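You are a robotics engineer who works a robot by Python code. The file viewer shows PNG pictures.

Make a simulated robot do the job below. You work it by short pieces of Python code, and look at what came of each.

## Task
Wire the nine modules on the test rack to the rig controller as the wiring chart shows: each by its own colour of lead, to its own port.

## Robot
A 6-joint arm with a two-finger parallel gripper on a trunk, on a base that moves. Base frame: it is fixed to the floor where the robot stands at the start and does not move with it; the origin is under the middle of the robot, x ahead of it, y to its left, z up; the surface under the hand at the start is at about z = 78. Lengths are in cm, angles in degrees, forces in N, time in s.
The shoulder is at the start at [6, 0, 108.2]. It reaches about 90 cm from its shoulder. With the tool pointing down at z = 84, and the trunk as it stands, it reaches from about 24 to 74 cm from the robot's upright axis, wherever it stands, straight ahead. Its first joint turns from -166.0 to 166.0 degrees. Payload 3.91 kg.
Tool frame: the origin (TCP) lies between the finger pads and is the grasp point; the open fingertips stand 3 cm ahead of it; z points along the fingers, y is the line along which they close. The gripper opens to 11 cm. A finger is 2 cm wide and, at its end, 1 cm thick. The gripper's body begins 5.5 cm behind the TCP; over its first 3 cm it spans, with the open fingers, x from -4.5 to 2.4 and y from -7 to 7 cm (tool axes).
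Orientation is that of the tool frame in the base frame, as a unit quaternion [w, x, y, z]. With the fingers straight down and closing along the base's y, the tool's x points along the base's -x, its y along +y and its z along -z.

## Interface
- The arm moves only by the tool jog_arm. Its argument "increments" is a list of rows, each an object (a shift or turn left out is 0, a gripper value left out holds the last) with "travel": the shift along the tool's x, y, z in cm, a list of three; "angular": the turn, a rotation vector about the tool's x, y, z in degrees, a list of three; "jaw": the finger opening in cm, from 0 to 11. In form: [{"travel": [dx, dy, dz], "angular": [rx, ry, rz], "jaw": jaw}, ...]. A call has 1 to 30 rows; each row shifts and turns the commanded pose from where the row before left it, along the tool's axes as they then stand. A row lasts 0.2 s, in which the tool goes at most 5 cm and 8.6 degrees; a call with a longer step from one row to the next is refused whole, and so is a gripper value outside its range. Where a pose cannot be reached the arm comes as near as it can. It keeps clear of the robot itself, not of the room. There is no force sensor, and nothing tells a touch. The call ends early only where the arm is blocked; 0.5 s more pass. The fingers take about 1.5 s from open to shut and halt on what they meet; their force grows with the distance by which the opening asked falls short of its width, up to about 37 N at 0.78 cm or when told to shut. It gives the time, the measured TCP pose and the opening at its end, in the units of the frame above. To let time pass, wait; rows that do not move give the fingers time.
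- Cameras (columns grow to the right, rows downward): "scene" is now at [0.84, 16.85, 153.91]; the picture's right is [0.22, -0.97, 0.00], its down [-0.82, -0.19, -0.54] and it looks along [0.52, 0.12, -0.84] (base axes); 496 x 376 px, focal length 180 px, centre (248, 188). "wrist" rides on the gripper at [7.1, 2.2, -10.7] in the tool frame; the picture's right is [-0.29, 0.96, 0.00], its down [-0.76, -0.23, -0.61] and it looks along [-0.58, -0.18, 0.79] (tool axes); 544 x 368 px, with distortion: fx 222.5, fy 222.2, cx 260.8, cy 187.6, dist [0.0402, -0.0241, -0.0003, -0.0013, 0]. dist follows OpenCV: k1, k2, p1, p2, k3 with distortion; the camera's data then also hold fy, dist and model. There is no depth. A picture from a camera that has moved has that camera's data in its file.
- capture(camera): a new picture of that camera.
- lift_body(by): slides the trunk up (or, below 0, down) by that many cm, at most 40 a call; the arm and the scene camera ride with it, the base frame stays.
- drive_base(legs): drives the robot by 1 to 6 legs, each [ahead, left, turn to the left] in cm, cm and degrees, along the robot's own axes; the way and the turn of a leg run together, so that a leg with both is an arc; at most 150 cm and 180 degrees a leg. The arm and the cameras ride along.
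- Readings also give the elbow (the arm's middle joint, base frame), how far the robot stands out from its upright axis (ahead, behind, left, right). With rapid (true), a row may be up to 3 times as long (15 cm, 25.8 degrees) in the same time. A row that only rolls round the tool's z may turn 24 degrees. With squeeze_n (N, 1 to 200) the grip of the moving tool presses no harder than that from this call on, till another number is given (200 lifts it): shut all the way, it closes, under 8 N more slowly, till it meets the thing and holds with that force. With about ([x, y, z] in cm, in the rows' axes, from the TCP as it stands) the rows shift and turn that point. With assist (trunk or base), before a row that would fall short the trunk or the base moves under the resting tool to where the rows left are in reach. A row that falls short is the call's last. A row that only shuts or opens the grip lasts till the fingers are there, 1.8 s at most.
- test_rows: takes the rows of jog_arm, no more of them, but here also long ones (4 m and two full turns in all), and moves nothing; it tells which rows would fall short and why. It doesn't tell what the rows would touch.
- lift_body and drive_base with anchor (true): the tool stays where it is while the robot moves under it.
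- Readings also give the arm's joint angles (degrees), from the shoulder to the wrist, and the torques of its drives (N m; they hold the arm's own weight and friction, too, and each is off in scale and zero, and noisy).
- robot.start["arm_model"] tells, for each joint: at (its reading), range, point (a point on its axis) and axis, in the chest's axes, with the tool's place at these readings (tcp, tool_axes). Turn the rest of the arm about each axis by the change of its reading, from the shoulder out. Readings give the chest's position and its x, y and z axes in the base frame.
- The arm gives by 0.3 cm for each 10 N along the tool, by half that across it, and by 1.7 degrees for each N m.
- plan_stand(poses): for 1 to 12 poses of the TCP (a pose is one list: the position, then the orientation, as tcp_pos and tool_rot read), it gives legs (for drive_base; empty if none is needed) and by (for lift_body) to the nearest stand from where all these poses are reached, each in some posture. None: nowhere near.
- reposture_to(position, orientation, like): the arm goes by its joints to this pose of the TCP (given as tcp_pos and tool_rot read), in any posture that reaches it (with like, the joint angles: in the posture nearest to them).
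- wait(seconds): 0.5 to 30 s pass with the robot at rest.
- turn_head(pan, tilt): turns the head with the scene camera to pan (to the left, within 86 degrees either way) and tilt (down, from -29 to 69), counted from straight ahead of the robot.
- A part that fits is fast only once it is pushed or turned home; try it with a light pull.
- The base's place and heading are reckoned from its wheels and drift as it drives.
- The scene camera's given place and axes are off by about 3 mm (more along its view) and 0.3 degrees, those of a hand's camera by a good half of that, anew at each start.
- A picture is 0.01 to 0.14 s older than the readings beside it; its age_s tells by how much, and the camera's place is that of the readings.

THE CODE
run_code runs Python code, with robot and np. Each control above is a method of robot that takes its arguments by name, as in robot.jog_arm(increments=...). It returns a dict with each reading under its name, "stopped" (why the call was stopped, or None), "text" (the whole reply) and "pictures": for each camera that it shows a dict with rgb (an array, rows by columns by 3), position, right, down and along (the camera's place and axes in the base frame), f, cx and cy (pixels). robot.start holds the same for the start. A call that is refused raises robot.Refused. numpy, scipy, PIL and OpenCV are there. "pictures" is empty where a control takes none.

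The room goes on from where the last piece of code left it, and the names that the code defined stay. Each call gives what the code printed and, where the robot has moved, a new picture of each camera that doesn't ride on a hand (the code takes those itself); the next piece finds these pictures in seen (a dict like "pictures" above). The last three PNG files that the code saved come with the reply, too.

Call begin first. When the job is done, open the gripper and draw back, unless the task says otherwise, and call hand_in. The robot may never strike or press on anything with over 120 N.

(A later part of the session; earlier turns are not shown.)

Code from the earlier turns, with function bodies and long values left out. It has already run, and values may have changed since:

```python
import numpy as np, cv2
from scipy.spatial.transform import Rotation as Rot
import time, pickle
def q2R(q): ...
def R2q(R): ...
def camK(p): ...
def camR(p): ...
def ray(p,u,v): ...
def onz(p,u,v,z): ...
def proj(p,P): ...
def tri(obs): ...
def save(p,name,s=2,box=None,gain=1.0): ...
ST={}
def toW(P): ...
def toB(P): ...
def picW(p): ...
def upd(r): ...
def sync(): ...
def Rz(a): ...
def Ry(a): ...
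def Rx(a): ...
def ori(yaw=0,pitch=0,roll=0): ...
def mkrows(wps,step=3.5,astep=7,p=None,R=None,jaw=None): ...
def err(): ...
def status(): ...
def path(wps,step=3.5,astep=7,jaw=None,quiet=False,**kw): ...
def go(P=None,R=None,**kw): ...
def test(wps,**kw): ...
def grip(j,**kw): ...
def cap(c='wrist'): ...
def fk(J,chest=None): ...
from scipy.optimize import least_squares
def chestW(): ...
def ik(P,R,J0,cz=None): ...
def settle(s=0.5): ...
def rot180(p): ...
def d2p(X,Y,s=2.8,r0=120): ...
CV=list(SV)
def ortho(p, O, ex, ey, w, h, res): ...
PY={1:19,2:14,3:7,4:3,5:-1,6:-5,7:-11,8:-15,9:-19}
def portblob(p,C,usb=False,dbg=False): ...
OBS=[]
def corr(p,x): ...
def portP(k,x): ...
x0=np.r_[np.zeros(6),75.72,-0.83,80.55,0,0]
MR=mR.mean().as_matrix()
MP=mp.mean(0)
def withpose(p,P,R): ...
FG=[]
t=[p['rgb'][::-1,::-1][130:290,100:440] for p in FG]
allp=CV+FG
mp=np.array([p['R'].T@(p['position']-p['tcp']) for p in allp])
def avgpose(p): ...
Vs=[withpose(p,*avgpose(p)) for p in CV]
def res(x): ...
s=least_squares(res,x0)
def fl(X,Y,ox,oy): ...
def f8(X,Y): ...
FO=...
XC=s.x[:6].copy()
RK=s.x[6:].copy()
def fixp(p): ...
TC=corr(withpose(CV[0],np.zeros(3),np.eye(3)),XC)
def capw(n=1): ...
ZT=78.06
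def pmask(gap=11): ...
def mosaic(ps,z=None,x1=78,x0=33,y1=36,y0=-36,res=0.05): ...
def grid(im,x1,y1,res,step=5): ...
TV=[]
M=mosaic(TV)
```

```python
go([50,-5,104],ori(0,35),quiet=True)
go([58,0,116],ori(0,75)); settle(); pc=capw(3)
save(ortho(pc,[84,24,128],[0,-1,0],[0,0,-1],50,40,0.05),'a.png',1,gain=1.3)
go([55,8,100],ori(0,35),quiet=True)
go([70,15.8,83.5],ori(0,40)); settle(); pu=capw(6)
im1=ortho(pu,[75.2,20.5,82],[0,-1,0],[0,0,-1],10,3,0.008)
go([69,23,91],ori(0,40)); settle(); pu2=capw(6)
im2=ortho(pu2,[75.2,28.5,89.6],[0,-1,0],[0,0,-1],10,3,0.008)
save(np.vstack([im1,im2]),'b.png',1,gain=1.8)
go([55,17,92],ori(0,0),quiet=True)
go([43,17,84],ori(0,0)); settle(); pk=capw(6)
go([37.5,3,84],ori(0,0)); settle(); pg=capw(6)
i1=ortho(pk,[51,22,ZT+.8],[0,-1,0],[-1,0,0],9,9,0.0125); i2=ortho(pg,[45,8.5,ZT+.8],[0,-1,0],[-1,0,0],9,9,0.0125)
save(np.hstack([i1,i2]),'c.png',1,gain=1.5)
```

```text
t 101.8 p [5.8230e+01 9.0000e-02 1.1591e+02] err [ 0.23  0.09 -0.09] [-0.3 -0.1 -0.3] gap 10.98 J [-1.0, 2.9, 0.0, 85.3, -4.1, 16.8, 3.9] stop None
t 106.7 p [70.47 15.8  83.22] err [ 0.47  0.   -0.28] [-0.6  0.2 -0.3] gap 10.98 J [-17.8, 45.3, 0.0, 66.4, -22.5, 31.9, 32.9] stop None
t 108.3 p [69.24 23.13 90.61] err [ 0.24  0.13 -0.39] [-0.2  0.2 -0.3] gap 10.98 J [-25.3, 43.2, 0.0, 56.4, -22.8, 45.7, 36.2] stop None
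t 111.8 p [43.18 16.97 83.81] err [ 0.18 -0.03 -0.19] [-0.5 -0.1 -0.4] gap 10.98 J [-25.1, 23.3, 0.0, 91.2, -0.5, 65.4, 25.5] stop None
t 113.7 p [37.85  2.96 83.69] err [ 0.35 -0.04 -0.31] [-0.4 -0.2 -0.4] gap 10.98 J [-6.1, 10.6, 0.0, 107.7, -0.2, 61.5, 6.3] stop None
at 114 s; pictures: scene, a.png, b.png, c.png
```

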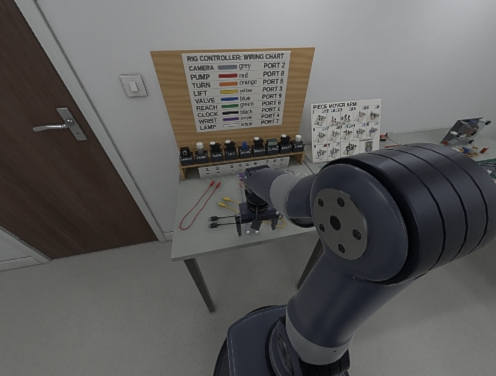

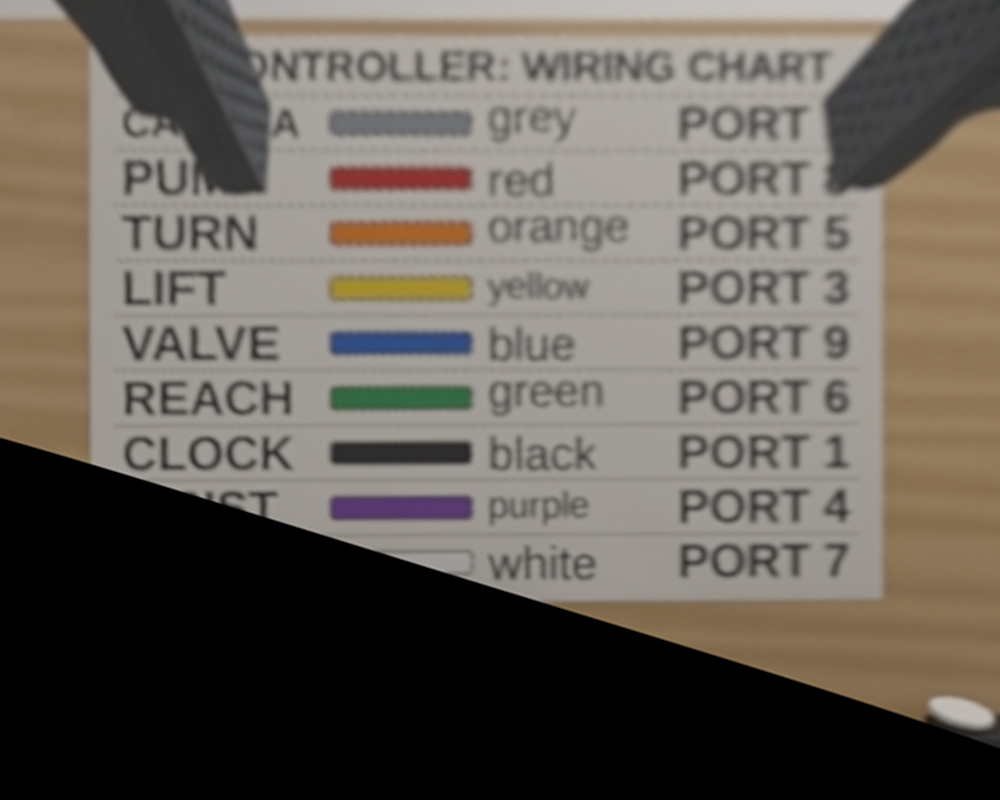

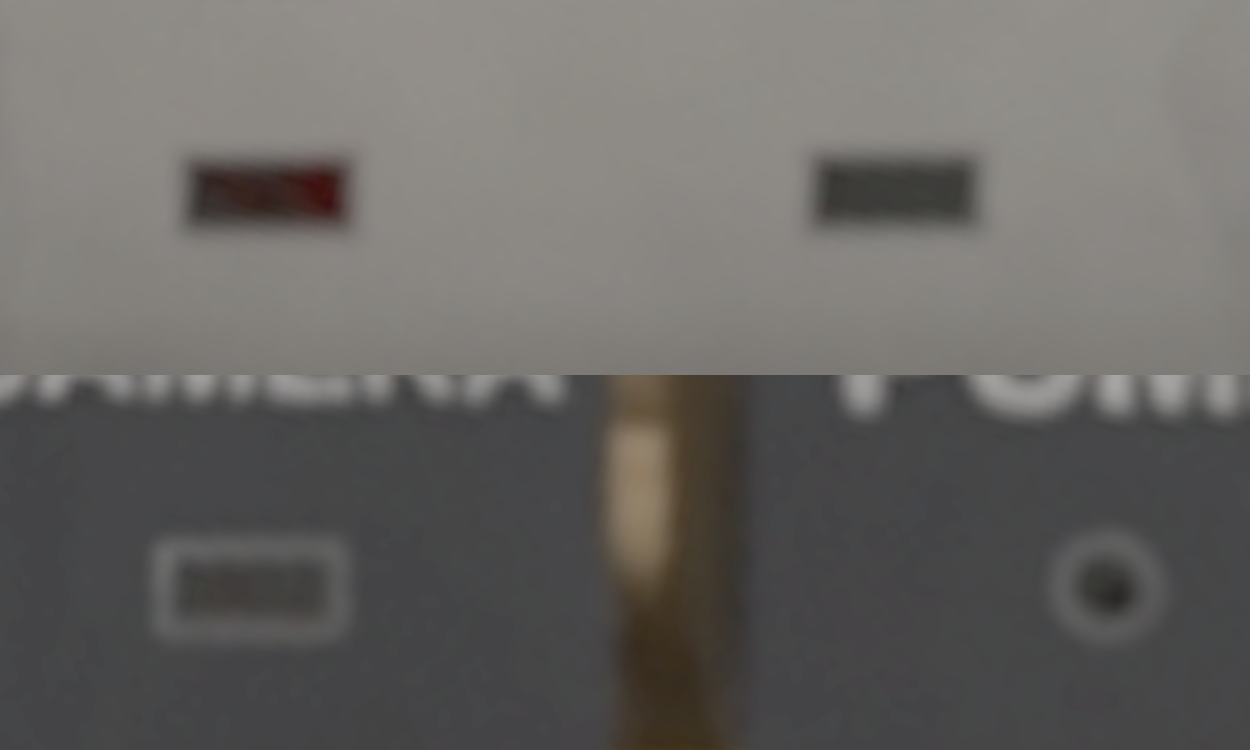

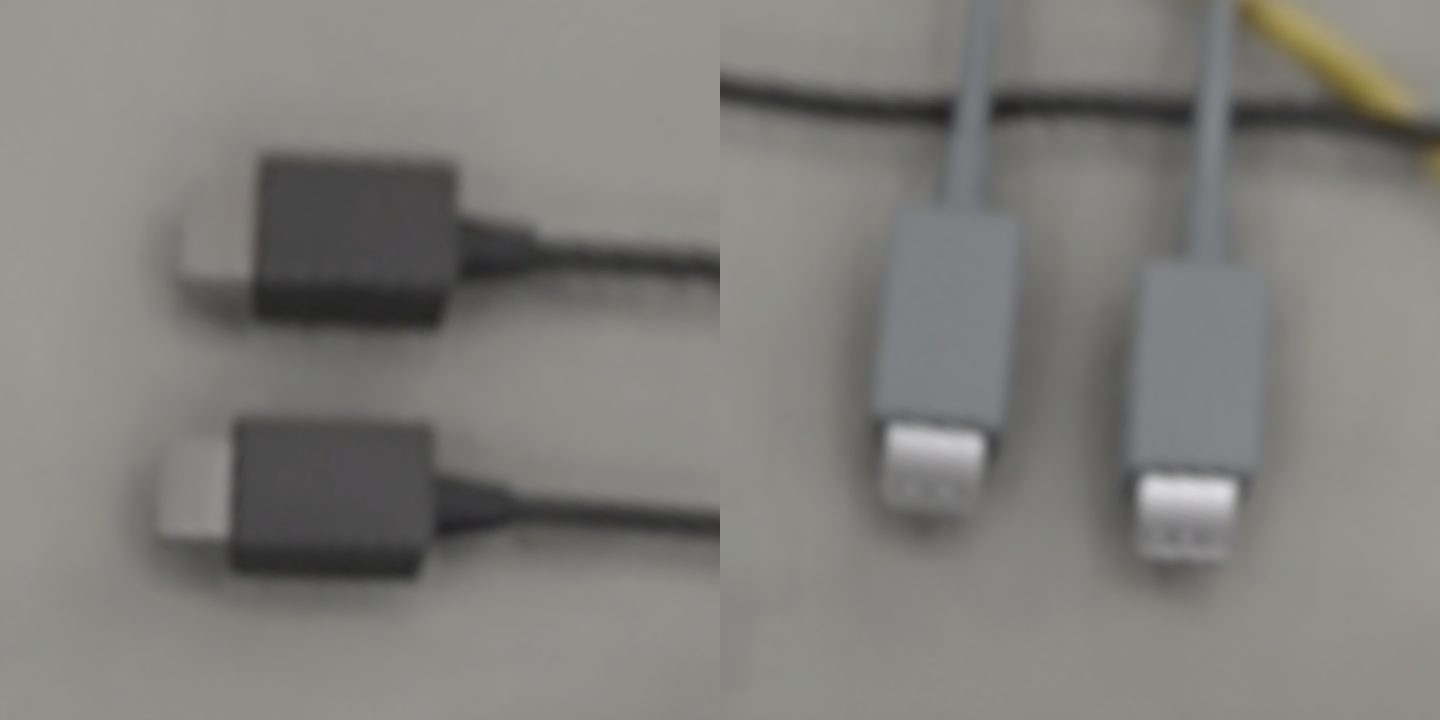

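```python
go([50,10,92],ori(0,20),quiet=True)
MV=[]
for y,z,pt in [(26,92.5,38),(19,92,40),(12,92.5,38),(5,92,40),(-2,92.5,38),(-9,92,40),(-16,92.5,38),(-23,92,40),(-29,92.5,38)]:
    go([67.5,y,z],ori(0,pt),quiet=True); settle(); MV.append(capw(3))
for y in (-20,-12,-4,4,12,19):
    go([67.5,y,85.5],ori(0,38),quiet=True); settle(); MV.append(capw(3))
status()
RR=Rot.from_rotvec([RK[4],0,RK[3]]).as_matrix(); RO=RK[:3].copy()
def rk(y,z=0,x=0): return RO+RR@np.array([x,y,z],float)
def face(p,y1,z1,w,h,res,x=0): return ortho(p,rk(y1,z1,x),-RR[:,1],-RR[:,2],w,h,res)
ims=[face(p,33,12.5,66,8,0.045) for p in MV[:9]]
save(np.vstack(ims[:5]),'a.png',1,gain=1.5); save(np.vstack(ims[5:]),'b.png',1,gain=1.5)
```

```text
t 140.5 p [67.71 19.16 85.19] err [ 0.21  0.16 -0.31] [-0.2 -0.1 -0.1] gap 10.98 J [-21.8, 41.9, 0.0, 67.8, -22.9, 36.5, 36.1] stop None
at 140 s; pictures: scene, a.png, b.png
```

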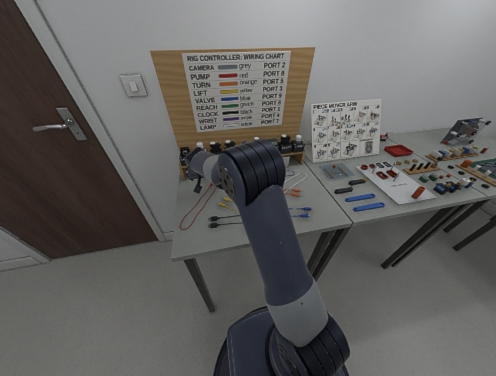

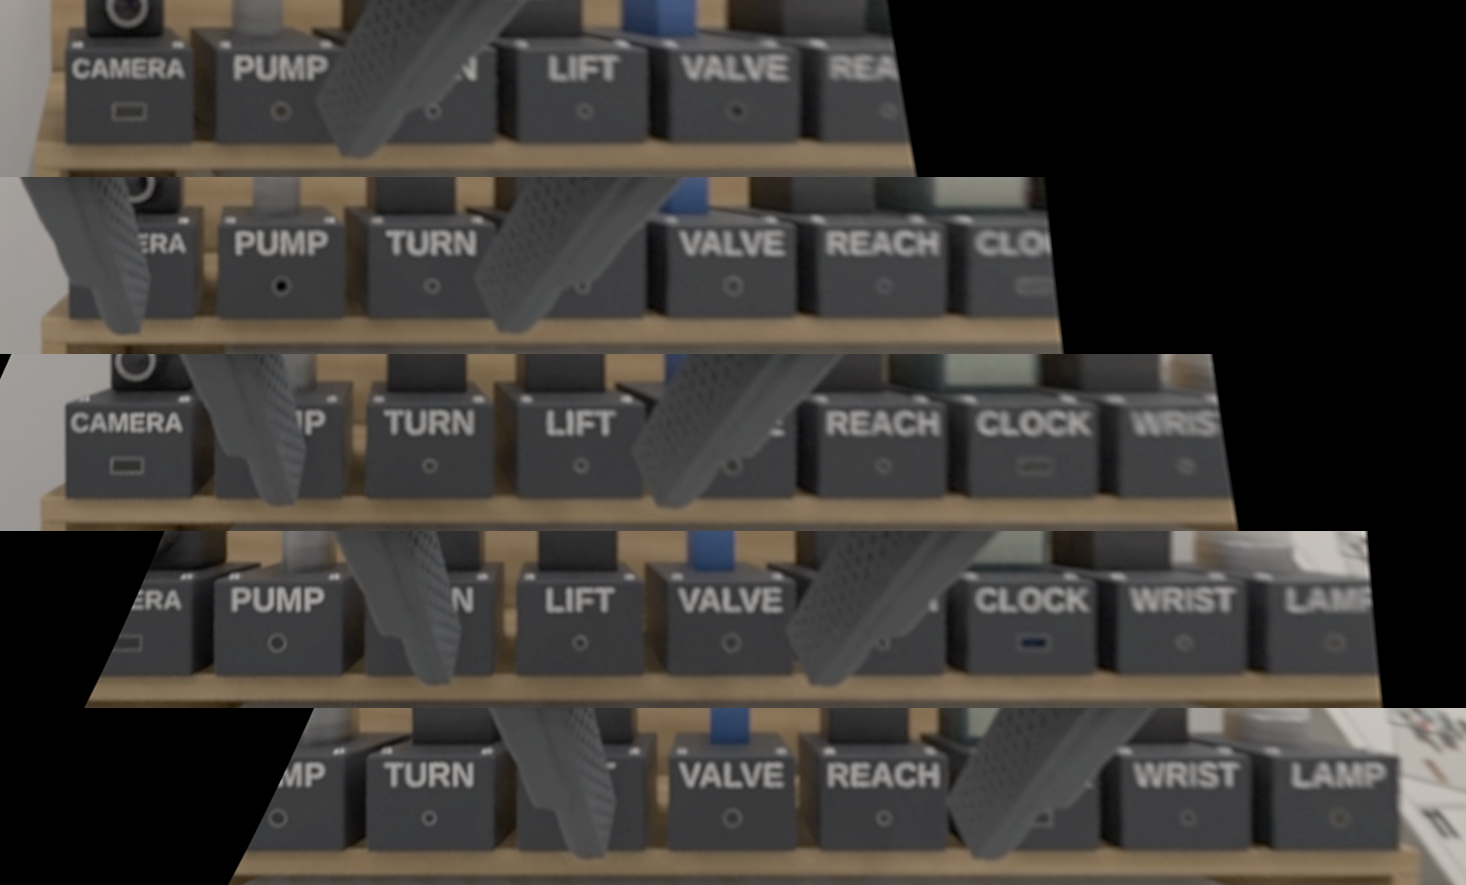

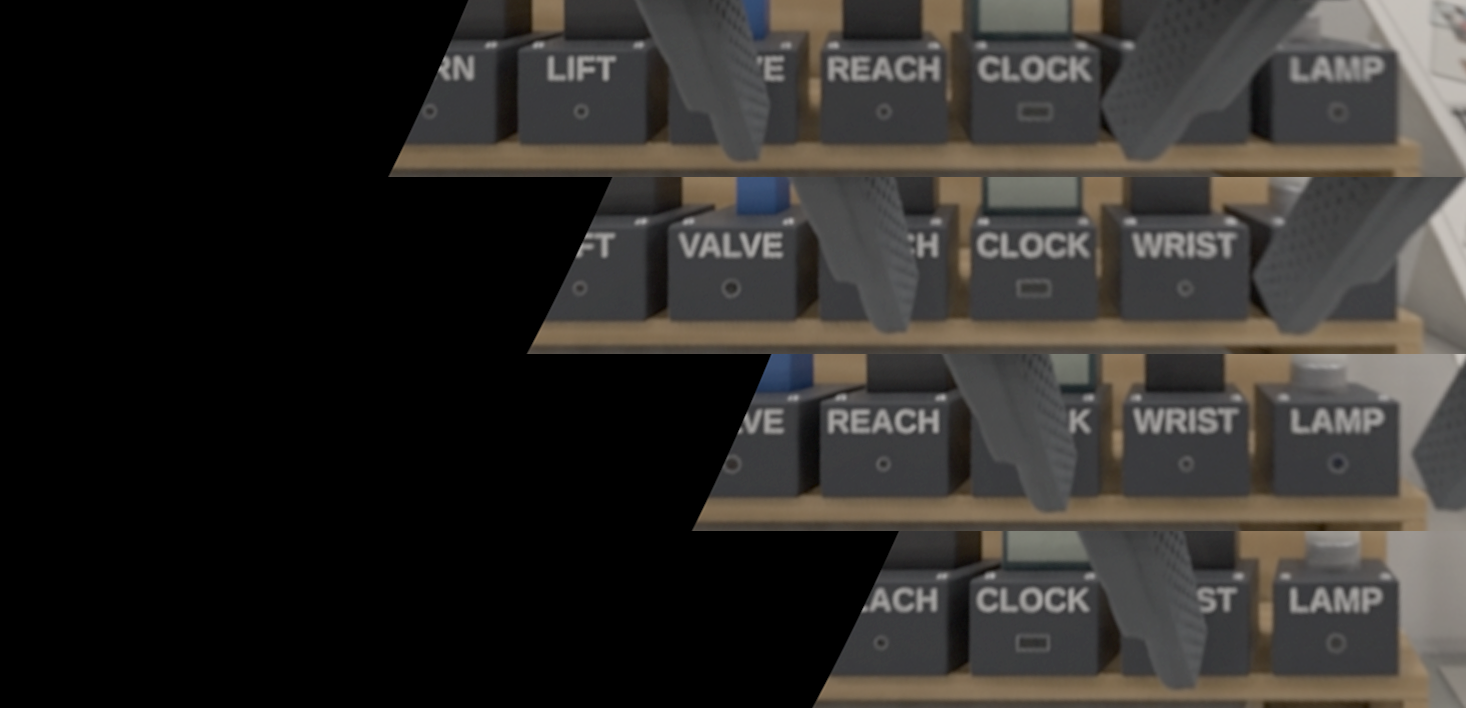

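```python
MODS=['CAMERA','PUMP','TURN','LIFT','VALVE','REACH','CLOCK','WRIST','LAMP']
MT=dict(zip(MODS,['usb','dc','jack','jack','dc','jack','usb','jack','dc']))
PTY={1:'usb',2:'usb',3:'jack',4:'jack',5:'jack',6:'jack',7:'dc',8:'dc',9:'dc'}
FR=0.025
def gpatch(p,y,z,w,h,x=0): return face(p,y+w/2,z+h/2,w+1e-6,h+1e-6,FR,x).astype(np.float32).mean(2)
def visible(p,y,z,w,h,mask=None):
    P=[rk(y+a*w/2,z+b*h/2) for a in (-1,-.5,0,.5,1) for b in (-1,0,1)]
    c=(np.array(P)-p['position'])@camR(p)
    if (c[:,2]<1).any() or ((c[:,0]**2+c[:,1]**2)/c[:,2]**2>2.5).any(): return False
    uv=proj(p,P).round().astype(int)
    if (uv[:,0]<2).any() or (uv[:,0]>541).any() or (uv[:,1]<2).any() or (uv[:,1]>365).any(): return False
    return bool(mask[uv[:,1],uv[:,0]].all())
def synth(kind,mod):
    w,h=(2.2,1.3) if kind=='usb' else (1.3,1.3)
    n,m=int(round(h/FR)),int(round(w/FR)); yy,xx=np.mgrid[:n*4,:m*4]; X=(xx+.5)*FR/4-w/2;Y=(yy+.5)*FR/4-h/2
    if kind=='usb': inn=(abs(X)<.65)&(abs(Y)<.27); out=(abs(X)<.77)&(abs(Y)<.39)
    else:
        r=.2 if kind=='jack' else .3; inn=np.hypot(X,Y)<r; out=np.hypot(X,Y)<r+.13
    t=(out&~inn).astype(np.float32)-0.15*inn if mod else 1.-inn
    return cv2.GaussianBlur(cv2.resize(t.astype(np.float32),(m,n),interpolation=cv2.INTER_AREA),(0,0),0.07/FR),w,h
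VW=[fixp(p) for p in CV]+MV+[pu,pu2]
for p in VW: p.setdefault('gap',11); p['mask']=pmask(p['gap'])
FE={}
for k in PY:
    t,w,h=synth(PTY[k],False); FE['p%d'%k]=dict(y=PY[k],z=0,x=0,t=t,w=w,h=h,fix=True)
for i,m in enumerate(MODS):
    t,w,h=synth(MT[m],True); FE[m]=dict(y=27.2-6.8*i,z=7.5,x=0,t=t,w=w,h=h,fix=False)
def best(y,z,w,h):
    c=[p for p in VW[15:] if visible(p,y,z,w+.4,h+.4,p['mask'])]
    return min(c,key=lambda p:np.linalg.norm(p['position']-rk(y,z)))
for k in PY:
    y,z,w,h=PY[k],2.45,1.8,2.2; FE['d%d'%k]=dict(y=y,z=z,x=0,t=gpatch(best(y,z,w,h),y,z,w,h),w=w,h=h,fix=False)
for i,m in enumerate(MODS):
    for j,dy in enumerate((1.6,0,-1.6)):
        y,z,w,h=27.2-6.8*i+dy,9.35,1.8,1.6; FE['l%s%d'%(m,j)]=dict(y=y,z=z,x=0,t=gpatch(best(y,z,w,h),y,z,w,h),w=w,h=h,fix=False)
def match(p,sr=0.4,maxd=32,mask=None,names=None):
    mask=pmask(p.get('gap',11)) if mask is None else mask; out=[]
    for n,f in FE.items():
        if names is not None and n not in names: continue
        if np.linalg.norm(p['position']-rk(f['y'],f['z']))>maxd or not visible(p,f['y'],f['z'],f['w'],f['h'],mask): continue
        im=gpatch(p,f['y'],f['z'],f['w']+2*sr,f['h']+2*sr,f['x'])
        c=cv2.matchTemplate(im,f['t'],cv2.TM_CCOEFF_NORMED); _,mx,_,(a,b)=cv2.minMaxLoc(c)
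        if mx<(0.72 if n in MODS else 0.85) or a in(0,c.shape[1]-1) or b in (0,c.shape[0]-1): continue
        da=0.5*(c[b,a-1]-c[b,a+1])/(c[b,a-1]-2*mx+c[b,a+1]); db=0.5*(c[b-1,a]-c[b+1,a])/(c[b-1,a]-2*mx+c[b+1,a])
        y=f['y']-((a+da)*FR-sr); z=f['z']-((b+db)*FR-sr)
        out.append((n,proj(p,rk(y,z,f['x']))[0],mx))
    return out
OB=[match(p,mask=p['mask']) for p in VW]; print([len(o) for o in OB])
from collections import Counter; print(Counter(o[0] for ob in OB for o in ob))
save(np.hstack([cv2.resize(f['t'],(40,50)) for n,f in FE.items() if n[0] in 'dl']).astype(np.uint8),'a.png',1)
```

```text
[14, 23, 24, 20, 10, 5, 11, 16, 13, 17, 9, 24, 9, 10, 6, 14, 17, 23, 26, 30, 27, 24, 21, 15, 7, 9, 7, 8, 6, 7, 9, 17]
Counter({'p5': 21, 'd5': 19, 'p3': 18, 'p4': 18, 'p6': 18, 'd2': 17, 'p2': 16, 'd3': 16, 'p8': 16, 'd6': 16, 'd4': 15, 'p7': 15, 'p1': 14, 'd7': 14, 'd8': 14, 'd1': 12, 'p9': 11, 'd9': 11, 'VALVE': 9, 'PUMP': 8, 'LIFT': 8, 'lVALVE0': 8, 'lTURN1': 7, 'lVALVE1': 7, 'REACH': 7, 'CLOCK': 7, 'TURN': 6, 'lPUMP0': 6, 'lLIFT1': 6, 'lLIFT2': 6, 'lREACH1': 6, 'LAMP': 6, 'lCAMERA1': 5, 'lPUMP1': 5, 'lTURN0': 5, 'lCAMERA0': 5, 'lLIFT0': 5, 'lVALVE2': 5, 'lREACH2': 5, 'lCLOCK1': 5, 'lCLOCK2': 5, 'WRIST': 5, 'lWRIST2': 5, 'lLAMP0': 5, 'lLAMP1': 5, 'lLAMP2': 5, 'lPUMP2': 4, 'CAMERA': 4, 'lREACH0': 4, 'lCLOCK0': 4, 'lWRIST0': 4, 'lWRIST1': 4, 'lCAMERA2': 3, 'lTURN2': 3})
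at 140 s; pictures: a.png
```

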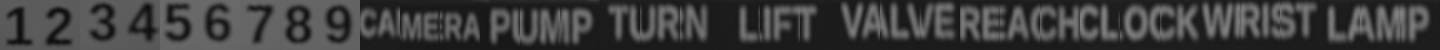

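```python
def fproj(pos,Rc,P):
    K,d=camK(TC); c=(P-pos)@Rc; x=c[:,0]/c[:,2];y=c[:,1]/c[:,2]; r2=x*x+y*y; k=1+d[0]*r2+d[1]*r2*r2
    return np.c_[K[0,0]*(x*k+2*d[2]*x*y+d[3]*(r2+2*x*x))+K[0,2],K[1,1]*(y*k+d[2]*(r2+2*y*y)+2*d[3]*x*y)+K[1,2]]
names=list(FE); NI={n:i for i,n in enumerate(names)}
F0=np.array([[FE[n]['x'],FE[n]['y'],FE[n]['z']] for n in names],float); free=[i for i,n in enumerate(names) if not FE[n]['fix']]
ismod=np.array([n in MODS or n[0]=='l' for n in names])
OI=[np.array([NI[o[0]] for o in ob]) for ob in OB]; OU=[np.array([o[1] for o in ob]) for ob in OB]
tcp_,tcR=TC['position'].copy(),camR(TC).copy()
def unpack(x):
    F=F0.copy(); F[free,1:]+=x[14:14+2*len(free)].reshape(-1,2); F[ismod,0]+=x[12]
    Rr=Rot.from_rotvec(x[9:12]).as_matrix()@RR; O=RO+x[6:9]
    return F,Rr,O,tcp_+x[:3],Rot.from_rotvec(x[3:6]).as_matrix()@tcR,x[14+2*len(free):].reshape(-1,6)
def res(x):
    F,Rr,O,cp,cR,V=unpack(x); Pw=O+F@Rr.T; out=[]
    for i,p in enumerate(VW):
        R=Rot.from_rotvec(V[i,3:]).as_matrix()@p['R']; P=p['tcp']+V[i,:3]
        out.append(((fproj(P+R@cp,R@cR,Pw[OI[i]])-OU[i])/0.15).ravel())
    out+= [(V[:,:3]/0.05).ravel(),(V[:,3:]/np.radians(0.07)).ravel(),x[:3]/0.25,x[3:6]/0.005,x[13:14],x[14:14+2*len(free)]/0.3]
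    return np.concatenate(out)
x0=np.zeros(14+2*len(free)+6*len(VW))
t0=time.time(); s=least_squares(res,x0,loss='soft_l1',f_scale=2,max_nfev=15); print(time.time()-t0)
F,Rr,O,cp,cR,V=unpack(s.x); n=sum(len(o) for o in OI)*2
print('px',s.fun[:n].std()*0.15,'x',s.x[:13].round(4)); print(V.std(0)); print(np.sqrt(np.diag(np.linalg.inv(s.jac.T@s.jac)))[:13].round(4))
for m in MODS: print(m,F[NI[m]].round(3))
print(O,cp)
```

```text
21.859508514404297
px 0.19678570844208135 x [-0.0017 -0.0026  0.0209  0.0006 -0.0007 -0.0005 -0.0207 -0.0024  0.0112
  0.0004  0.0049  0.0005 -0.0293]
[0.01074006 0.01207548 0.01687619 0.00139054 0.0027868  0.00223643]
[0.0552 0.0535 0.0872 0.0007 0.0014 0.0007 0.0565 0.052  0.0846 0.0007
 0.0021 0.0008 0.0122]
CAMERA [-0.029 27.2    7.474]
PUMP [-0.029 20.396  7.47 ]
TURN [-0.029 13.612  7.484]
LIFT [-0.029  6.814  7.49 ]
VALVE [-0.029  0.023  7.501]
REACH [-0.029 -6.784  7.503]
CLOCK [ -0.029 -13.58    7.501]
WRIST [ -0.029 -20.399   7.51 ]
LAMP [ -0.029 -27.196   7.503]
[75.30580145 -0.66789876 80.5690206 ] [  7.51508018   2.2090206  -10.71027643]
at 140 s; pictures: none, as the robot has not moved
```

```python
res1=res
def res(x): return np.r_[res1(x),x[10]/0.0007]
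t0=time.time(); s=least_squares(res,x0,x_scale='jac',max_nfev=8); 
s=least_squares(res,s.x,x_scale='jac',loss='huber',f_scale=2,max_nfev=10); print(time.time()-t0,s.cost)
F,Rr,O,cp,cR,V=unpack(s.x)
print('px',s.fun[:n].std()*0.15,'x',s.x[:13].round(4)); print(V.std(0)); print(np.sqrt(np.diag(np.linalg.inv(s.jac.T@s.jac)))[:13].round(4))
for m in MODS: print(m,F[NI[m]].round(3))
print(O,cp); print(V[:,:3].round(2).T)
```

```text
26.30927324295044 87.32043179188591
px 0.03748171686364806 x [ 0.0893  0.0176  0.062   0.0009 -0.0052 -0.0002  0.0113  0.0008  0.002
 -0.001   0.0039 -0.0003 -0.0736]
[0.04114234 0.04310549 0.04666042 0.00065803 0.00032467 0.00060486]
[0.0535 0.0525 0.0853 0.0006 0.0013 0.0006 0.0556 0.0511 0.0826 0.0006
 0.0018 0.0007 0.01  ]
CAMERA [-0.074 27.21   7.503]
PUMP [-0.074 20.41   7.507]
TURN [-0.074 13.611  7.505]
LIFT [-0.074  6.807  7.512]
VALVE [-0.074  0.013  7.512]
REACH [-0.074 -6.79   7.512]
CLOCK [ -0.074 -13.6     7.509]
WRIST [ -0.074 -20.402   7.508]
LAMP [ -0.074 -27.201   7.508]
[75.33781377 -0.6646771  80.55980938] [  7.60601347   2.22916825 -10.66916083]
[[-0.07 -0.01 -0.08 -0.06  0.01  0.02  0.04  0.04 -0.02  0.02 -0.02 -0.01
   0.03  0.04 -0.02  0.05 -0.1  -0.01 -0.02  0.02 -0.02 -0.03 -0.02  0.01
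   0.08 -0.01 -0.01  0.08 -0.01 -0.03  0.06  0.04]
 [-0.01  0.02  0.01  0.    0.05  0.   -0.02 -0.   -0.01  0.   -0.    0.
   0.04 -0.   -0.02  0.01  0.08 -0.04 -0.07 -0.04 -0.   -0.06 -0.01 -0.06
  -0.02  0.06 -0.05  0.15 -0.02  0.   -0.03  0.06]
 [-0.02  0.    0.01 -0.06  0.01  0.    0.01  0.05  0.03 -0.02  0.05 -0.01
  -0.06 -0.06 -0.03 -0.04 -0.07  0.02  0.04 -0.06  0.03  0.02 -0.04  0.05
   0.02  0.04 -0.04 -0.1   0.01  0.03  0.09  0.11]]
at 140 s; pictures: none, as the robot has not moved
```

```python
RR=Rr.copy(); RO=O.copy()
for n_,i in NI.items(): FE[n_]['x'],FE[n_]['y'],FE[n_]['z']=F[i]
TC=dict(TC); TC['position']=cp.copy(); TC['right'],TC['down'],TC['along']=cR.T
def setpose(p,P,R):
    q=dict(p); q['tcp']=np.array(P,float); q['R']=R; q['position']=P+R@TC['position']; q['right'],q['down'],q['along']=(R@camR(TC)).T; return q
def fixp(p):
    P,Rm=avgpose(p); q=setpose(p,P,Rm); q['raw']={k:p[k] for k in ('position','right','down','along','tcp','R')}; return q
def locate(p,mask=None,verbose=True,names=None):
    ob=match(p,mask=mask,names=names)
    if len(ob)<2:
        print('few features',len(ob)); q=dict(p); q['nf']=len(ob); q['sig']=np.full(3,.05); return q
    Pw=np.array([rk(FE[n]['y'],FE[n]['z'],FE[n]['x']) for n,_,_ in ob]); uv=np.array([o[1] for o in ob])
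    def f(x):
        R=Rot.from_rotvec(x[3:]*0.0006).as_matrix()@p['R']; P=p['tcp']+x[:3]*0.05
        return np.r_[((fproj(P+R@TC['position'],R@camR(TC),Pw)-uv)/0.08).ravel(),x]
    s=least_squares(f,np.zeros(6)); s=least_squares(f,s.x,loss='soft_l1',f_scale=2)
    q=setpose(p,p['tcp']+s.x[:3]*0.05,Rot.from_rotvec(s.x[3:]*0.0006).as_matrix()@p['R']); q['nf']=len(ob)
    q['sig']=np.sqrt(np.diag(np.linalg.inv(s.jac.T@s.jac)))[:3]*0.05
    if verbose: print('loc n',len(ob),'d',(s.x[:3]*.05).round(3),'px',(s.fun[:-6].std()*.08).round(2),'sig',q['sig'].round(3))
    return q
def top(p,c,w,h,res,z,yaw=0):
    # top view centred on c, 'up' = direction yaw
    R=Rz(yaw); return ortho(p,np.array([c[0],c[1],z])+R@[h/2,w/2,0],-R[:,1],-R[:,0],w+1e-6,h+1e-6,res)
PV=[]
for P,o in [([66,14,84],(0,0)),([68,19,85],(-30,10)),([60,12,85],(0,10)),([57,12,84],(0,0)),([54,10,84],(50,0))]:
    go(P,ori(*o),quiet=True); settle(); PV.append(locate(capw(4)))
ims=[top(p,(69,15.3),8,8,0.016,ZT+.65,-30) for p in PV[:3]]+[top(p,(56.5,12.6),8,8,0.016,ZT+.65,56) for p in PV[2:]]
save(np.vstack([np.hstack(ims[:3]),np.hstack(ims[3:])]),'a.png',1,gain=1.3)
```

```text
few features 0
few features 1
few features 0
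few features 0
loc n 2 d [ 0.009  0.041 -0.032] px 0.04 sig [0.042 0.018 0.023]
at 151 s; pictures: scene, a.png
```

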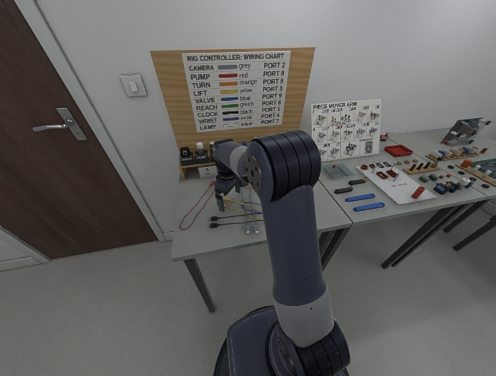

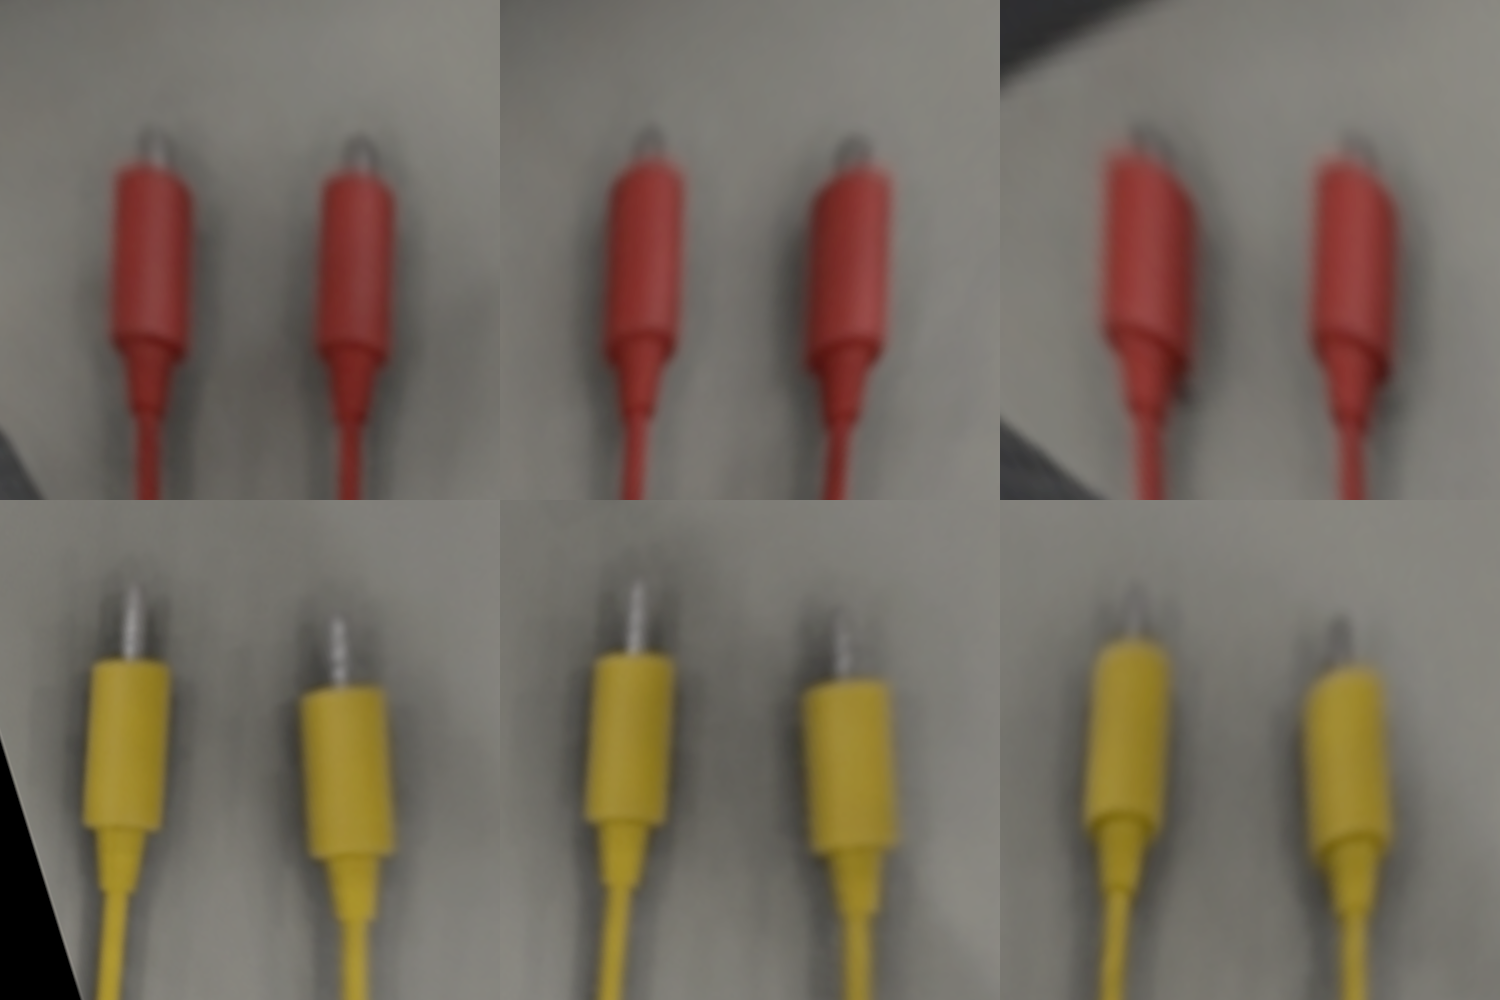

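```python
GEO={'jack':dict(L=2.6,r=0.6,tl=1.35,tr=0.175,rl=1.0,r0=0.38,r1=0.26),
     'dc':dict(L=2.6,r=0.6,tl=0.95,tr=0.275,rl=1.0,r0=0.38,r1=0.26),
     'usb':dict(L=2.5,w=0.8,r=0.4,tl=0.95,tw=0.6,tr=0.225,rl=1.0,r0=0.33,r1=0.24)}
def prims(kind,g=None):
    g=GEO[kind] if g is None else g; L=g['L']
    P=[('c',-L-g['rl'],-L,g['r1'],g['r0']),('c',-L-g['rl']-1.0,-L-g['rl'],.18,.18)]
    if kind=='usb': return [('b',[-L,-g['w'],-g['r']],[0,g['w'],g['r']]),('b',[0,-g['tw'],-g['tr']],[g['tl'],g['tw'],g['tr']])]+P
    return [('c',-L,0,g['r'],g['r']),('c',0,g['tl']-.15,g['tr'],g['tr']),('c',g['tl']-.15,g['tl'],g['tr'],g['tr']-.08)]+P
def hit(o,D,pr):
    N=len(D); n=np.zeros((N,3),np.float32)
    if pr[0]=='b':
        with np.errstate(all='ignore'):
            t1=(np.array(pr[1])-o)/D; t2=(np.array(pr[2])-o)/D
        tn=np.minimum(t1,t2); tf=np.maximum(t1,t2).min(1); ax=tn.argmax(1); t=tn.max(1)
        n[np.arange(N),ax]=-np.sign(D[np.arange(N),ax]); return np.where((t<tf)&(t>0),t,np.inf),n
    _,x0,x1,r0,r1=pr; k=(r1-r0)/(x1-x0); ro=r0+k*(o[0]-x0)
    a=D[:,1]**2+D[:,2]**2-(k*D[:,0])**2; b=o[1]*D[:,1]+o[2]*D[:,2]-ro*k*D[:,0]; c=o[1]**2+o[2]**2-ro**2
    with np.errstate(all='ignore'):
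        sq=np.sqrt(b*b-a*c); t=(-b-sq)/a; X=o+t[:,None]*D
        t=np.where((X[:,0]>=x0)&(X[:,0]<=x1)&(t>0),t,np.inf)
        rr=np.hypot(X[:,1],X[:,2]); n[:,1]=X[:,1]/rr; n[:,2]=X[:,2]/rr
        for xc,rc,sg in ((x0,r0,-1),(x1,r1,1)):
            if (o[0]-xc)*sg<=0: continue
            tc=(xc-o[0])/D[:,0]; Y=o+tc[:,None]*D; m=(Y[:,1]**2+Y[:,2]**2<rc*rc)&(tc<t)&(tc>0)
            t=np.where(m,tc,t); n[m]=[sg,0,0]
    return t,np.nan_to_num(n)
FIN=dict(x0=-0.75,x1=1.25,z=2.75,y=0.0)
def fingerprims(gap):
    out=[]
    for sg in (1,-1):
        for th,z1 in ((0.95,FIN['z']),(1.45,FIN['z']-1.5)):
            ys=sorted([FIN['y']+sg*gap/2,FIN['y']+sg*(gap/2+th)]); out.append(('b',[FIN['x0'],ys[0],-5.5],[FIN['x1'],ys[1],z1]))
    return out
SS=3
class Fit:
    def __init__(s,p,kind,P,R,fingers=None,margin=4,sig=0.9):
        s.p=p;s.kind=kind;s.fing=fingers;s.sig=sig; g=GEO[kind]; hw=g.get('w',g['r'])
        pts=np.array([[x,y,z] for x in (-g['L']-g['rl'],g['tl']) for y in (-hw,hw) for z in (-g['r'],g['r'])])@R.T+P
        uv=proj(p,pts); s.u0,s.v0=np.maximum(uv.min(0).astype(int)-margin-3,0); s.u1,s.v1=np.minimum(uv.max(0).astype(int)+margin+4,[544,368])
        s.H,s.W=s.v1-s.v0,s.u1-s.u0
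        uu,vv=np.meshgrid(s.u0+(np.arange(s.W*SS)+.5)/SS-.5,s.v0+(np.arange(s.H*SS)+.5)/SS-.5)
        rs=np.random.RandomState(0); uu=uu+(rs.rand(*uu.shape)-.5)/SS; vv=vv+(rs.rand(*uu.shape)-.5)/SS
        K,d=camK(p); xy=cv2.undistortPoints(np.c_[uu.ravel(),vv.ravel()][:,None,:],K,d)[:,0]
        s.D=np.c_[xy,np.ones(len(xy))]@camR(p).T; s.o=p['position']
        s.im=p['rgb'][s.v0:s.v1,s.u0:s.u1].astype(np.float32); s.setf()
        idm,_=s.ids(P,R,None); npr=len(prims(kind))
        a=s.down(((idm>=0)&(idm<npr-1)).astype(np.float32),False)>0.3
        s.m=cv2.dilate(a.astype(np.uint8),cv2.getStructuringElement(cv2.MORPH_ELLIPSE,(2*margin+1,)*2))>0
        cab=s.down((idm==npr-1).astype(np.float32),False)>0.2
        s.m&=~((cv2.dilate(cab.astype(np.uint8),np.ones((5,5),np.uint8))>0)&~(cv2.dilate(a.astype(np.uint8),np.ones((3,3),np.uint8))>0))
        s.wt=np.ones(s.m.sum())
        yy,xx=np.mgrid[:s.H,:s.W]; s.xx=xx/s.W*2-1; s.yy=yy/s.H*2-1
    def setf(s):
        s.ft=np.full(len(s.D),np.inf); s.fid=np.full(len(s.D),-1); s.fn=np.zeros((len(s.D),3),np.float32)
        if s.fing is not None:
            R=s.p['R']; o=R.T@(s.o-s.p['tcp']); D=s.D@R
            for i,pr in enumerate(fingerprims(s.fing)):
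                t,n=hit(o,D,pr); m=t<s.ft; s.ft[m]=t[m]; s.fid[m]=20+i//2; s.fn[m]=n[m]
    def down(s,a,blur=True):
        a=cv2.resize(a.reshape(s.H*SS,s.W*SS).astype(np.float32),(s.W,s.H),interpolation=cv2.INTER_AREA) if not blur else cv2.resize(cv2.GaussianBlur(a.reshape(s.H*SS,s.W*SS).astype(np.float32),(0,0),s.sig*SS),(s.W,s.H),interpolation=cv2.INTER_AREA)
        return a
    def ids(s,P,R,g):
        o=R.T@(s.o-P); D=s.D@R; T=s.ft.copy(); I=s.fid.copy(); Nn=s.fn.copy()
        for i,pr in enumerate(prims(s.kind,g)):
            t,n=hit(o,D,pr); m=t<T; T[m]=t[m]; I[m]=i; Nn[m]=n[m]
        return I,Nn
    def resid(s,P,R,g=None,show=False):
        I,n=s.ids(P,R,g); B=[]; npr=len(prims(s.kind))
        groups=[[0],[1,2] if s.kind!='usb' else [1],[npr-2,npr-1]]
        for gi,gr in enumerate(groups):
            m=np.isin(I,gr); cap_=np.abs(n[:,0])>.9; sd=m&~cap_
            a=s.down(sd); B+=[a,s.down(sd*n[:,1]),s.down(sd*n[:,2])]
            if gi<2: B.append(s.down(m&cap_))
            if gi==0: B+=[a*s.yy,a*s.xx]
            if gi==1 and s.kind!='usb': B.append(s.down(sd*n[:,1]**2))
        for f in (20,21):
            m=I==f
            if s.fing is not None: a=s.down(m); B+=[a,s.down(m*n[:,1]),a*s.yy]
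        bg=s.down(I<0); B+=[bg,bg*s.xx,bg*s.yy,bg*s.yy**2,bg*s.xx*s.yy]
        if s.fing is None:
            if not hasattr(s,'sh'):
                s.sh=[]
                dn=R.T@np.array([0,0,-1.]); I2,_=s.ids(P+[0,0,-GEO[s.kind]['r']*.8],R,g); al=s.down(I2>=0)
                s.sh=[cv2.GaussianBlur(al,(0,0),k) for k in (2,5)]
            B+=[bg*h for h in s.sh]
        A=np.stack([b[s.m] for b in B],1).astype(float); Y=s.im[s.m]; Aw=A*s.wt[:,None]
        co=np.linalg.solve(Aw.T@Aw+1e-3*np.eye(A.shape[1]),Aw.T@(Y*s.wt[:,None])); r=Y-A@co; s.r=r
        if show:
            mod=np.stack(B,2)@co; mod[~s.m]*=0.5; d=np.zeros_like(s.im); d[s.m]=r*3
            return np.clip(np.hstack([s.im[::-1,::-1],mod[::-1,::-1],128+d[::-1,::-1]]),0,255).astype(np.uint8)
        return (r*s.wt[:,None]).ravel()
    def reweight(s):
        e=np.linalg.norm(s.r,axis=1); c=max(3*np.median(e),4); s.wt=1/np.sqrt(1+(e/c)**2)
def gn(fun,x0,steps,iters=8,fits=(),prior=None):
    x=np.array(x0,float); steps=np.array(steps,float)
    def F(x):
        r=fun(x); return r if prior is None else np.r_[r,(x-x0)/np.array(prior)*12]
    for it in range(iters):
        r=F(x)
        if it>=2:
            for f in fits: f.reweight()
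            r=F(x)
        J=np.stack([(F(x+np.eye(len(x))[i]*steps[i])-F(x-np.eye(len(x))[i]*steps[i]))/2 for i in range(len(x))],1)
        d=-np.linalg.solve(J.T@J+1e-6*np.eye(len(x)),J.T@r)
        best=min([(np.sum(F(x+d*steps*a)**2),a) for a in (0,.5,1,2)]); x=x+d*steps*best[1]
        if it>=3 and np.abs(d*best[1]).max()<0.08: break
    F(x); return x
def stackims(ims,horizontal=False):
    if horizontal:
        H=max(i.shape[0] for i in ims); return np.hstack([np.pad(i,((0,H-i.shape[0]),(0,2),(0,0))) for i in ims])
    Wd=max(i.shape[1] for i in ims); return np.vstack([np.pad(i,((0,2),(0,Wd-i.shape[1]),(0,0))) for i in ims])
def toppt(c,yaw,w,h,res,X,Y,z): return np.array([c[0],c[1],z])+Rz(yaw)@[h/2-Y*res,w/2-X*res,0]
out=[]
for kind,views,P,yaw in [('dc',PV[:3],toppt((69,15.3),-30,8,8,.016,358,185,ZT+.6),-32),('jack',PV[2:],toppt((56.5,12.6),56,8,8,.016,132,160,ZT+.6),53)]:
    fs=[Fit(p,kind,P,Rz(yaw)) for p in views]; keys=['L','r','tl','rl','r0','r1']
    def fun(x,show=False):
        g=dict(GEO[kind]); g.update(zip(keys,x[4:10]))
        for f in fs: f.sig=x[10]
        rr=[f.resid(x[:3]+x[11+2*i]*f.p['right']+x[12+2*i]*f.p['down'],Rz(x[3]),g,show) for i,f in enumerate(fs)]
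        return rr if show else np.concatenate(rr)
    x0=np.r_[P,yaw,[GEO[kind][k] for k in keys],0.9,np.zeros(6)]
    t0=time.time(); x=gn(fun,x0,[.02]*3+[.5]+[.02]*6+[.05]+[.02]*6,fits=fs,prior=[1,1,1,20]+[1]*7+[.01]*6); print(kind,x.round(3),time.time()-t0,[f.r.std() for f in fs])
    out.append(stackims(fun(x,True)))
save(stackims(out,True),'a.png',3,gain=1.3)
```

```text
dc [ 6.8977e+01  1.3359e+01  7.8571e+01 -3.2546e+01  2.5970e+00  5.3900e-01
  8.0200e-01  1.1490e+00  3.8100e-01  2.2100e-01  1.1440e+00 -1.3000e-02
  1.0000e-03  4.0000e-03 -6.0000e-03  7.0000e-03  2.0000e-03] 33.54082369804382 [np.float64(2.3727703396875652), np.float64(3.0664348091465965), np.float64(2.464879789889757)]
jack [ 5.5692e+01  1.4763e+01  7.8679e+01  5.2548e+01  2.6320e+00  6.0600e-01
  1.2520e+00  1.1050e+00  3.8400e-01  2.5100e-01  1.4250e+00 -1.0000e-02
 -2.2000e-02  3.6000e-02  3.1000e-02 -1.1000e-02 -2.0000e-02] 49.577229738235474 [np.float64(3.5340357129839783), np.float64(3.4849402004307923), np.float64(2.821987907207563)]
at 151 s; pictures: a.png
```

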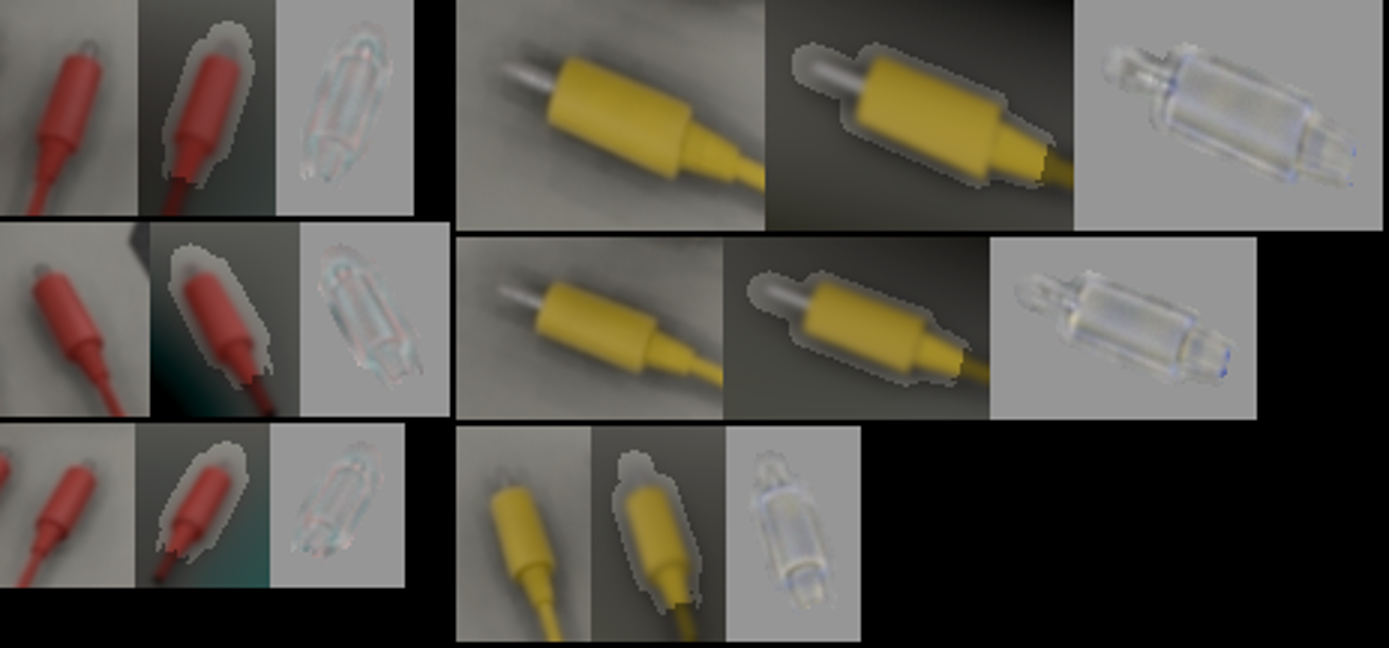

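```python
np.set_printoptions(suppress=True,linewidth=160)
GEO['dc'].update(r=0.55,tl=0.92,rl=1.1,r1=0.23); GEO['jack'].update(L=2.62,tl=1.35,rl=1.1,r1=.25)
def look(n=1,verbose=False,mask=None,wait=0.5):
    if wait: settle(wait)
    p=capw(n); return locate(p,verbose=verbose,mask=mask)
def rv(R): return np.degrees(Rot.from_matrix(R).as_rotvec())
def adjust(p,P,R,**kw):
    # p: picture with estimated actual pose; command so that the actual pose becomes P,R
    go(ST['cp']+(np.array(P)-p['tcp']),R@p['R'].T@ST['cR'],quiet=True,**kw)
go([56,9,88],ori(0,30),jaw=1.9,quiet=True)
go([64.5,8.7,83],quiet=True); p=look(verbose=True); print(p['tcp'],rv(p['R']@ori(0,30).T))
adjust(p,[64.5,8.7,81.7],ori(0,30)); 
for i in range(10):
    p=look(); print(i,'cmd',ST['cp'].round(2),'act',p['tcp'].round(3),'d',(p['tcp']-ST['cp']).round(3),rv(p['R']@ori(0,30).T).round(2),p['nf'],ST['r']['joint torques'])
    if i<9: go(ST['cp']+[0,0,-0.1],quiet=True)
save(p['rgb'][::-1,::-1][120:],'a.png',2.5,gain=1.3)
go(ST['cp']+[0,0,1.5],quiet=True); p=look(); print((p['tcp']-ST['cp']).round(3))
```

```text
loc n 3 d [-0.06  -0.01  -0.064] px 0.03 sig [0.008 0.011 0.008]
[64.82092272  8.83649604 82.76177765] [-0.22530666 -0.07852945  0.05573214]
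few features 0
0 cmd [64.18  8.56 81.94] act [64.454  8.755 81.757] d [ 0.275  0.192 -0.181] [-0.25 -0.1   0.  ] 0 [1.81, -16.06, 0.32, -6.25, -0.13, -0.63, 0.11]
few features 0
1 cmd [64.18  8.56 81.84] act [64.436  8.673 81.71 ] d [ 0.257  0.109 -0.128] [-0.18 -0.1   0.03] 0 [1.9, -16.21, 0.1, -6.26, -0.09, -0.65, 0.18]
few features 0
2 cmd [64.18  8.56 81.74] act [64.326  8.682 81.516] d [ 0.147  0.118 -0.223] [-0.17 -0.1   0.  ] 0 [2.2, -16.52, 0.24, -6.31, -0.13, -0.64, 0.21]
few features 0
3 cmd [64.18  8.56 81.64] act [64.478  8.632 81.423] d [ 0.298  0.068 -0.215] [-0.26 -0.02  0.18] 0 [1.98, -16.35, 0.33, -6.35, -0.11, -0.63, 0.15]
few features 0
4 cmd [64.18  8.56 81.54] act [64.446  8.696 81.348] d [ 0.267  0.132 -0.19 ] [-0.21 -0.03  0.04] 0 [1.58, -16.9, 0.49, -6.5, -0.12, -0.65, 0.14]
few features 0
5 cmd [64.18  8.56 81.44] act [64.347  8.658 81.194] d [ 0.168  0.095 -0.245] [-0.22  0.02  0.04] 0 [2.05, -16.42, 0.58, -6.1, -0.11, -0.6, 0.13]
few features 0
6 cmd [64.18  8.56 81.34] act [64.306  8.614 81.082] d [ 0.127  0.05  -0.256] [-0.2  -0.11 -0.04] 0 [1.56, -16.56, 0.74, -5.71, -0.13, -0.46, 0.18]
few features 0
7 cmd [64.18  8.56 81.24] act [64.314  8.643 81.088] d [ 0.135  0.079 -0.15 ] [-0.24 -0.07  0.08] 0 [1.32, -15.56, 0.48, -6.22, -0.03, -0.79, 0.2]
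few features 0
8 cmd [64.18  8.56 81.14] act [64.311  8.644 81.086] d [ 0.132  0.08  -0.053] [-0.24 -0.09  0.09] 0 [0.89, -14.3, 0.31, -5.41, 0.07, -0.72, 0.19]
few features 0
9 cmd [64.18  8.56 81.04] act [64.308  8.634 81.084] d [0.129 0.071 0.046] [-0.14 -0.19 -0.01] 0 [1.08, -13.33, 0.41, -4.86, 0.21, -0.63, 0.12]
few features 0
[ 0.275  0.156 -0.321]
at 165 s; pictures: scene, a.png
```

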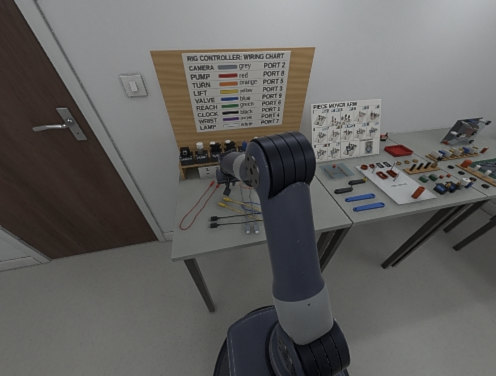

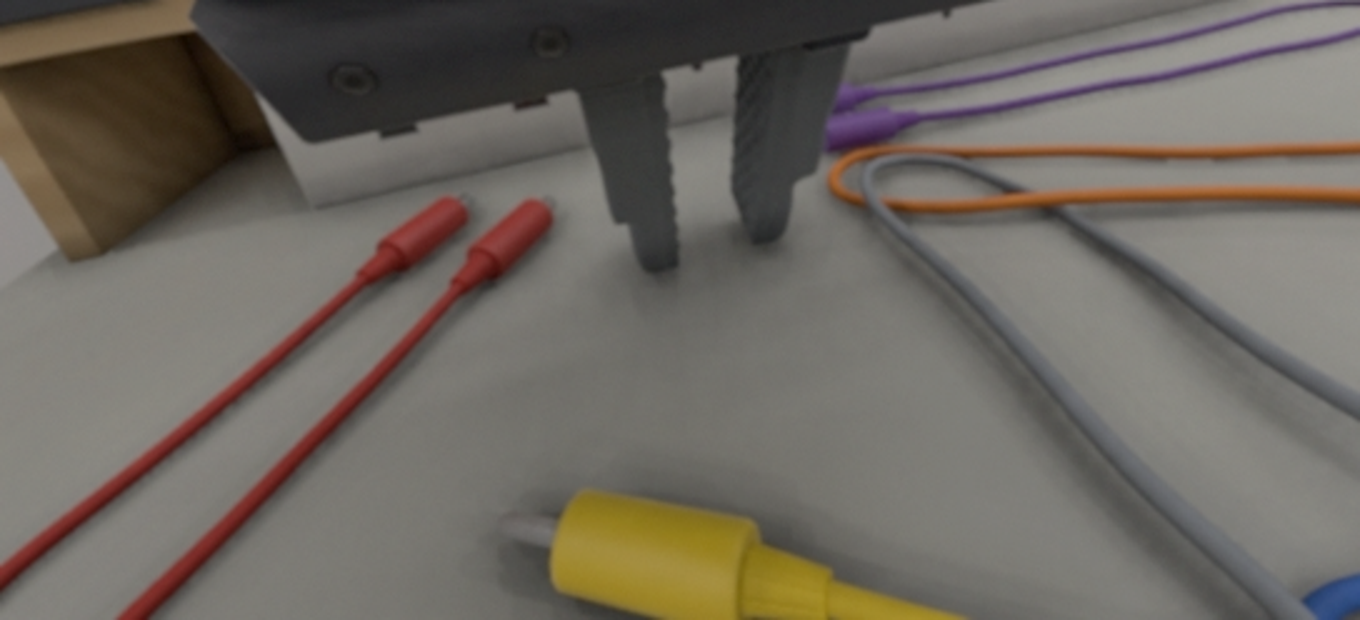

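```python
def lowcorner(pitch):
    a=np.radians(pitch); return -FIN['x1']*np.cos(a)+FIN['z']*np.sin(a), FIN['x1']*np.sin(a)+FIN['z']*np.cos(a)
def show(p,name='a.png',s=2.5,gain=1.3,r0=120): save(p['rgb'][::-1,::-1][r0:],name,s,gain=gain)
go([62,8,88],quiet=True)
go([66,-24.7,87],ori(0,15),jaw=3,quiet=True); p=look(2)
im=ortho(p,[76,-18,ZT+.18],[0,-1,0],[-1,0,0],14,14,0.02); save(grid(im,76,-18,0.02,1),'a.png',1,gain=1.3)
print(p['tcp']-ST['cp'],lowcorner(15))
```

```text
[ 0.48162345 -0.00137602 -0.13907245] (np.float64(-0.49565490882940333), np.float64(2.9798198286730884))
at 170 s; pictures: scene, a.png
```

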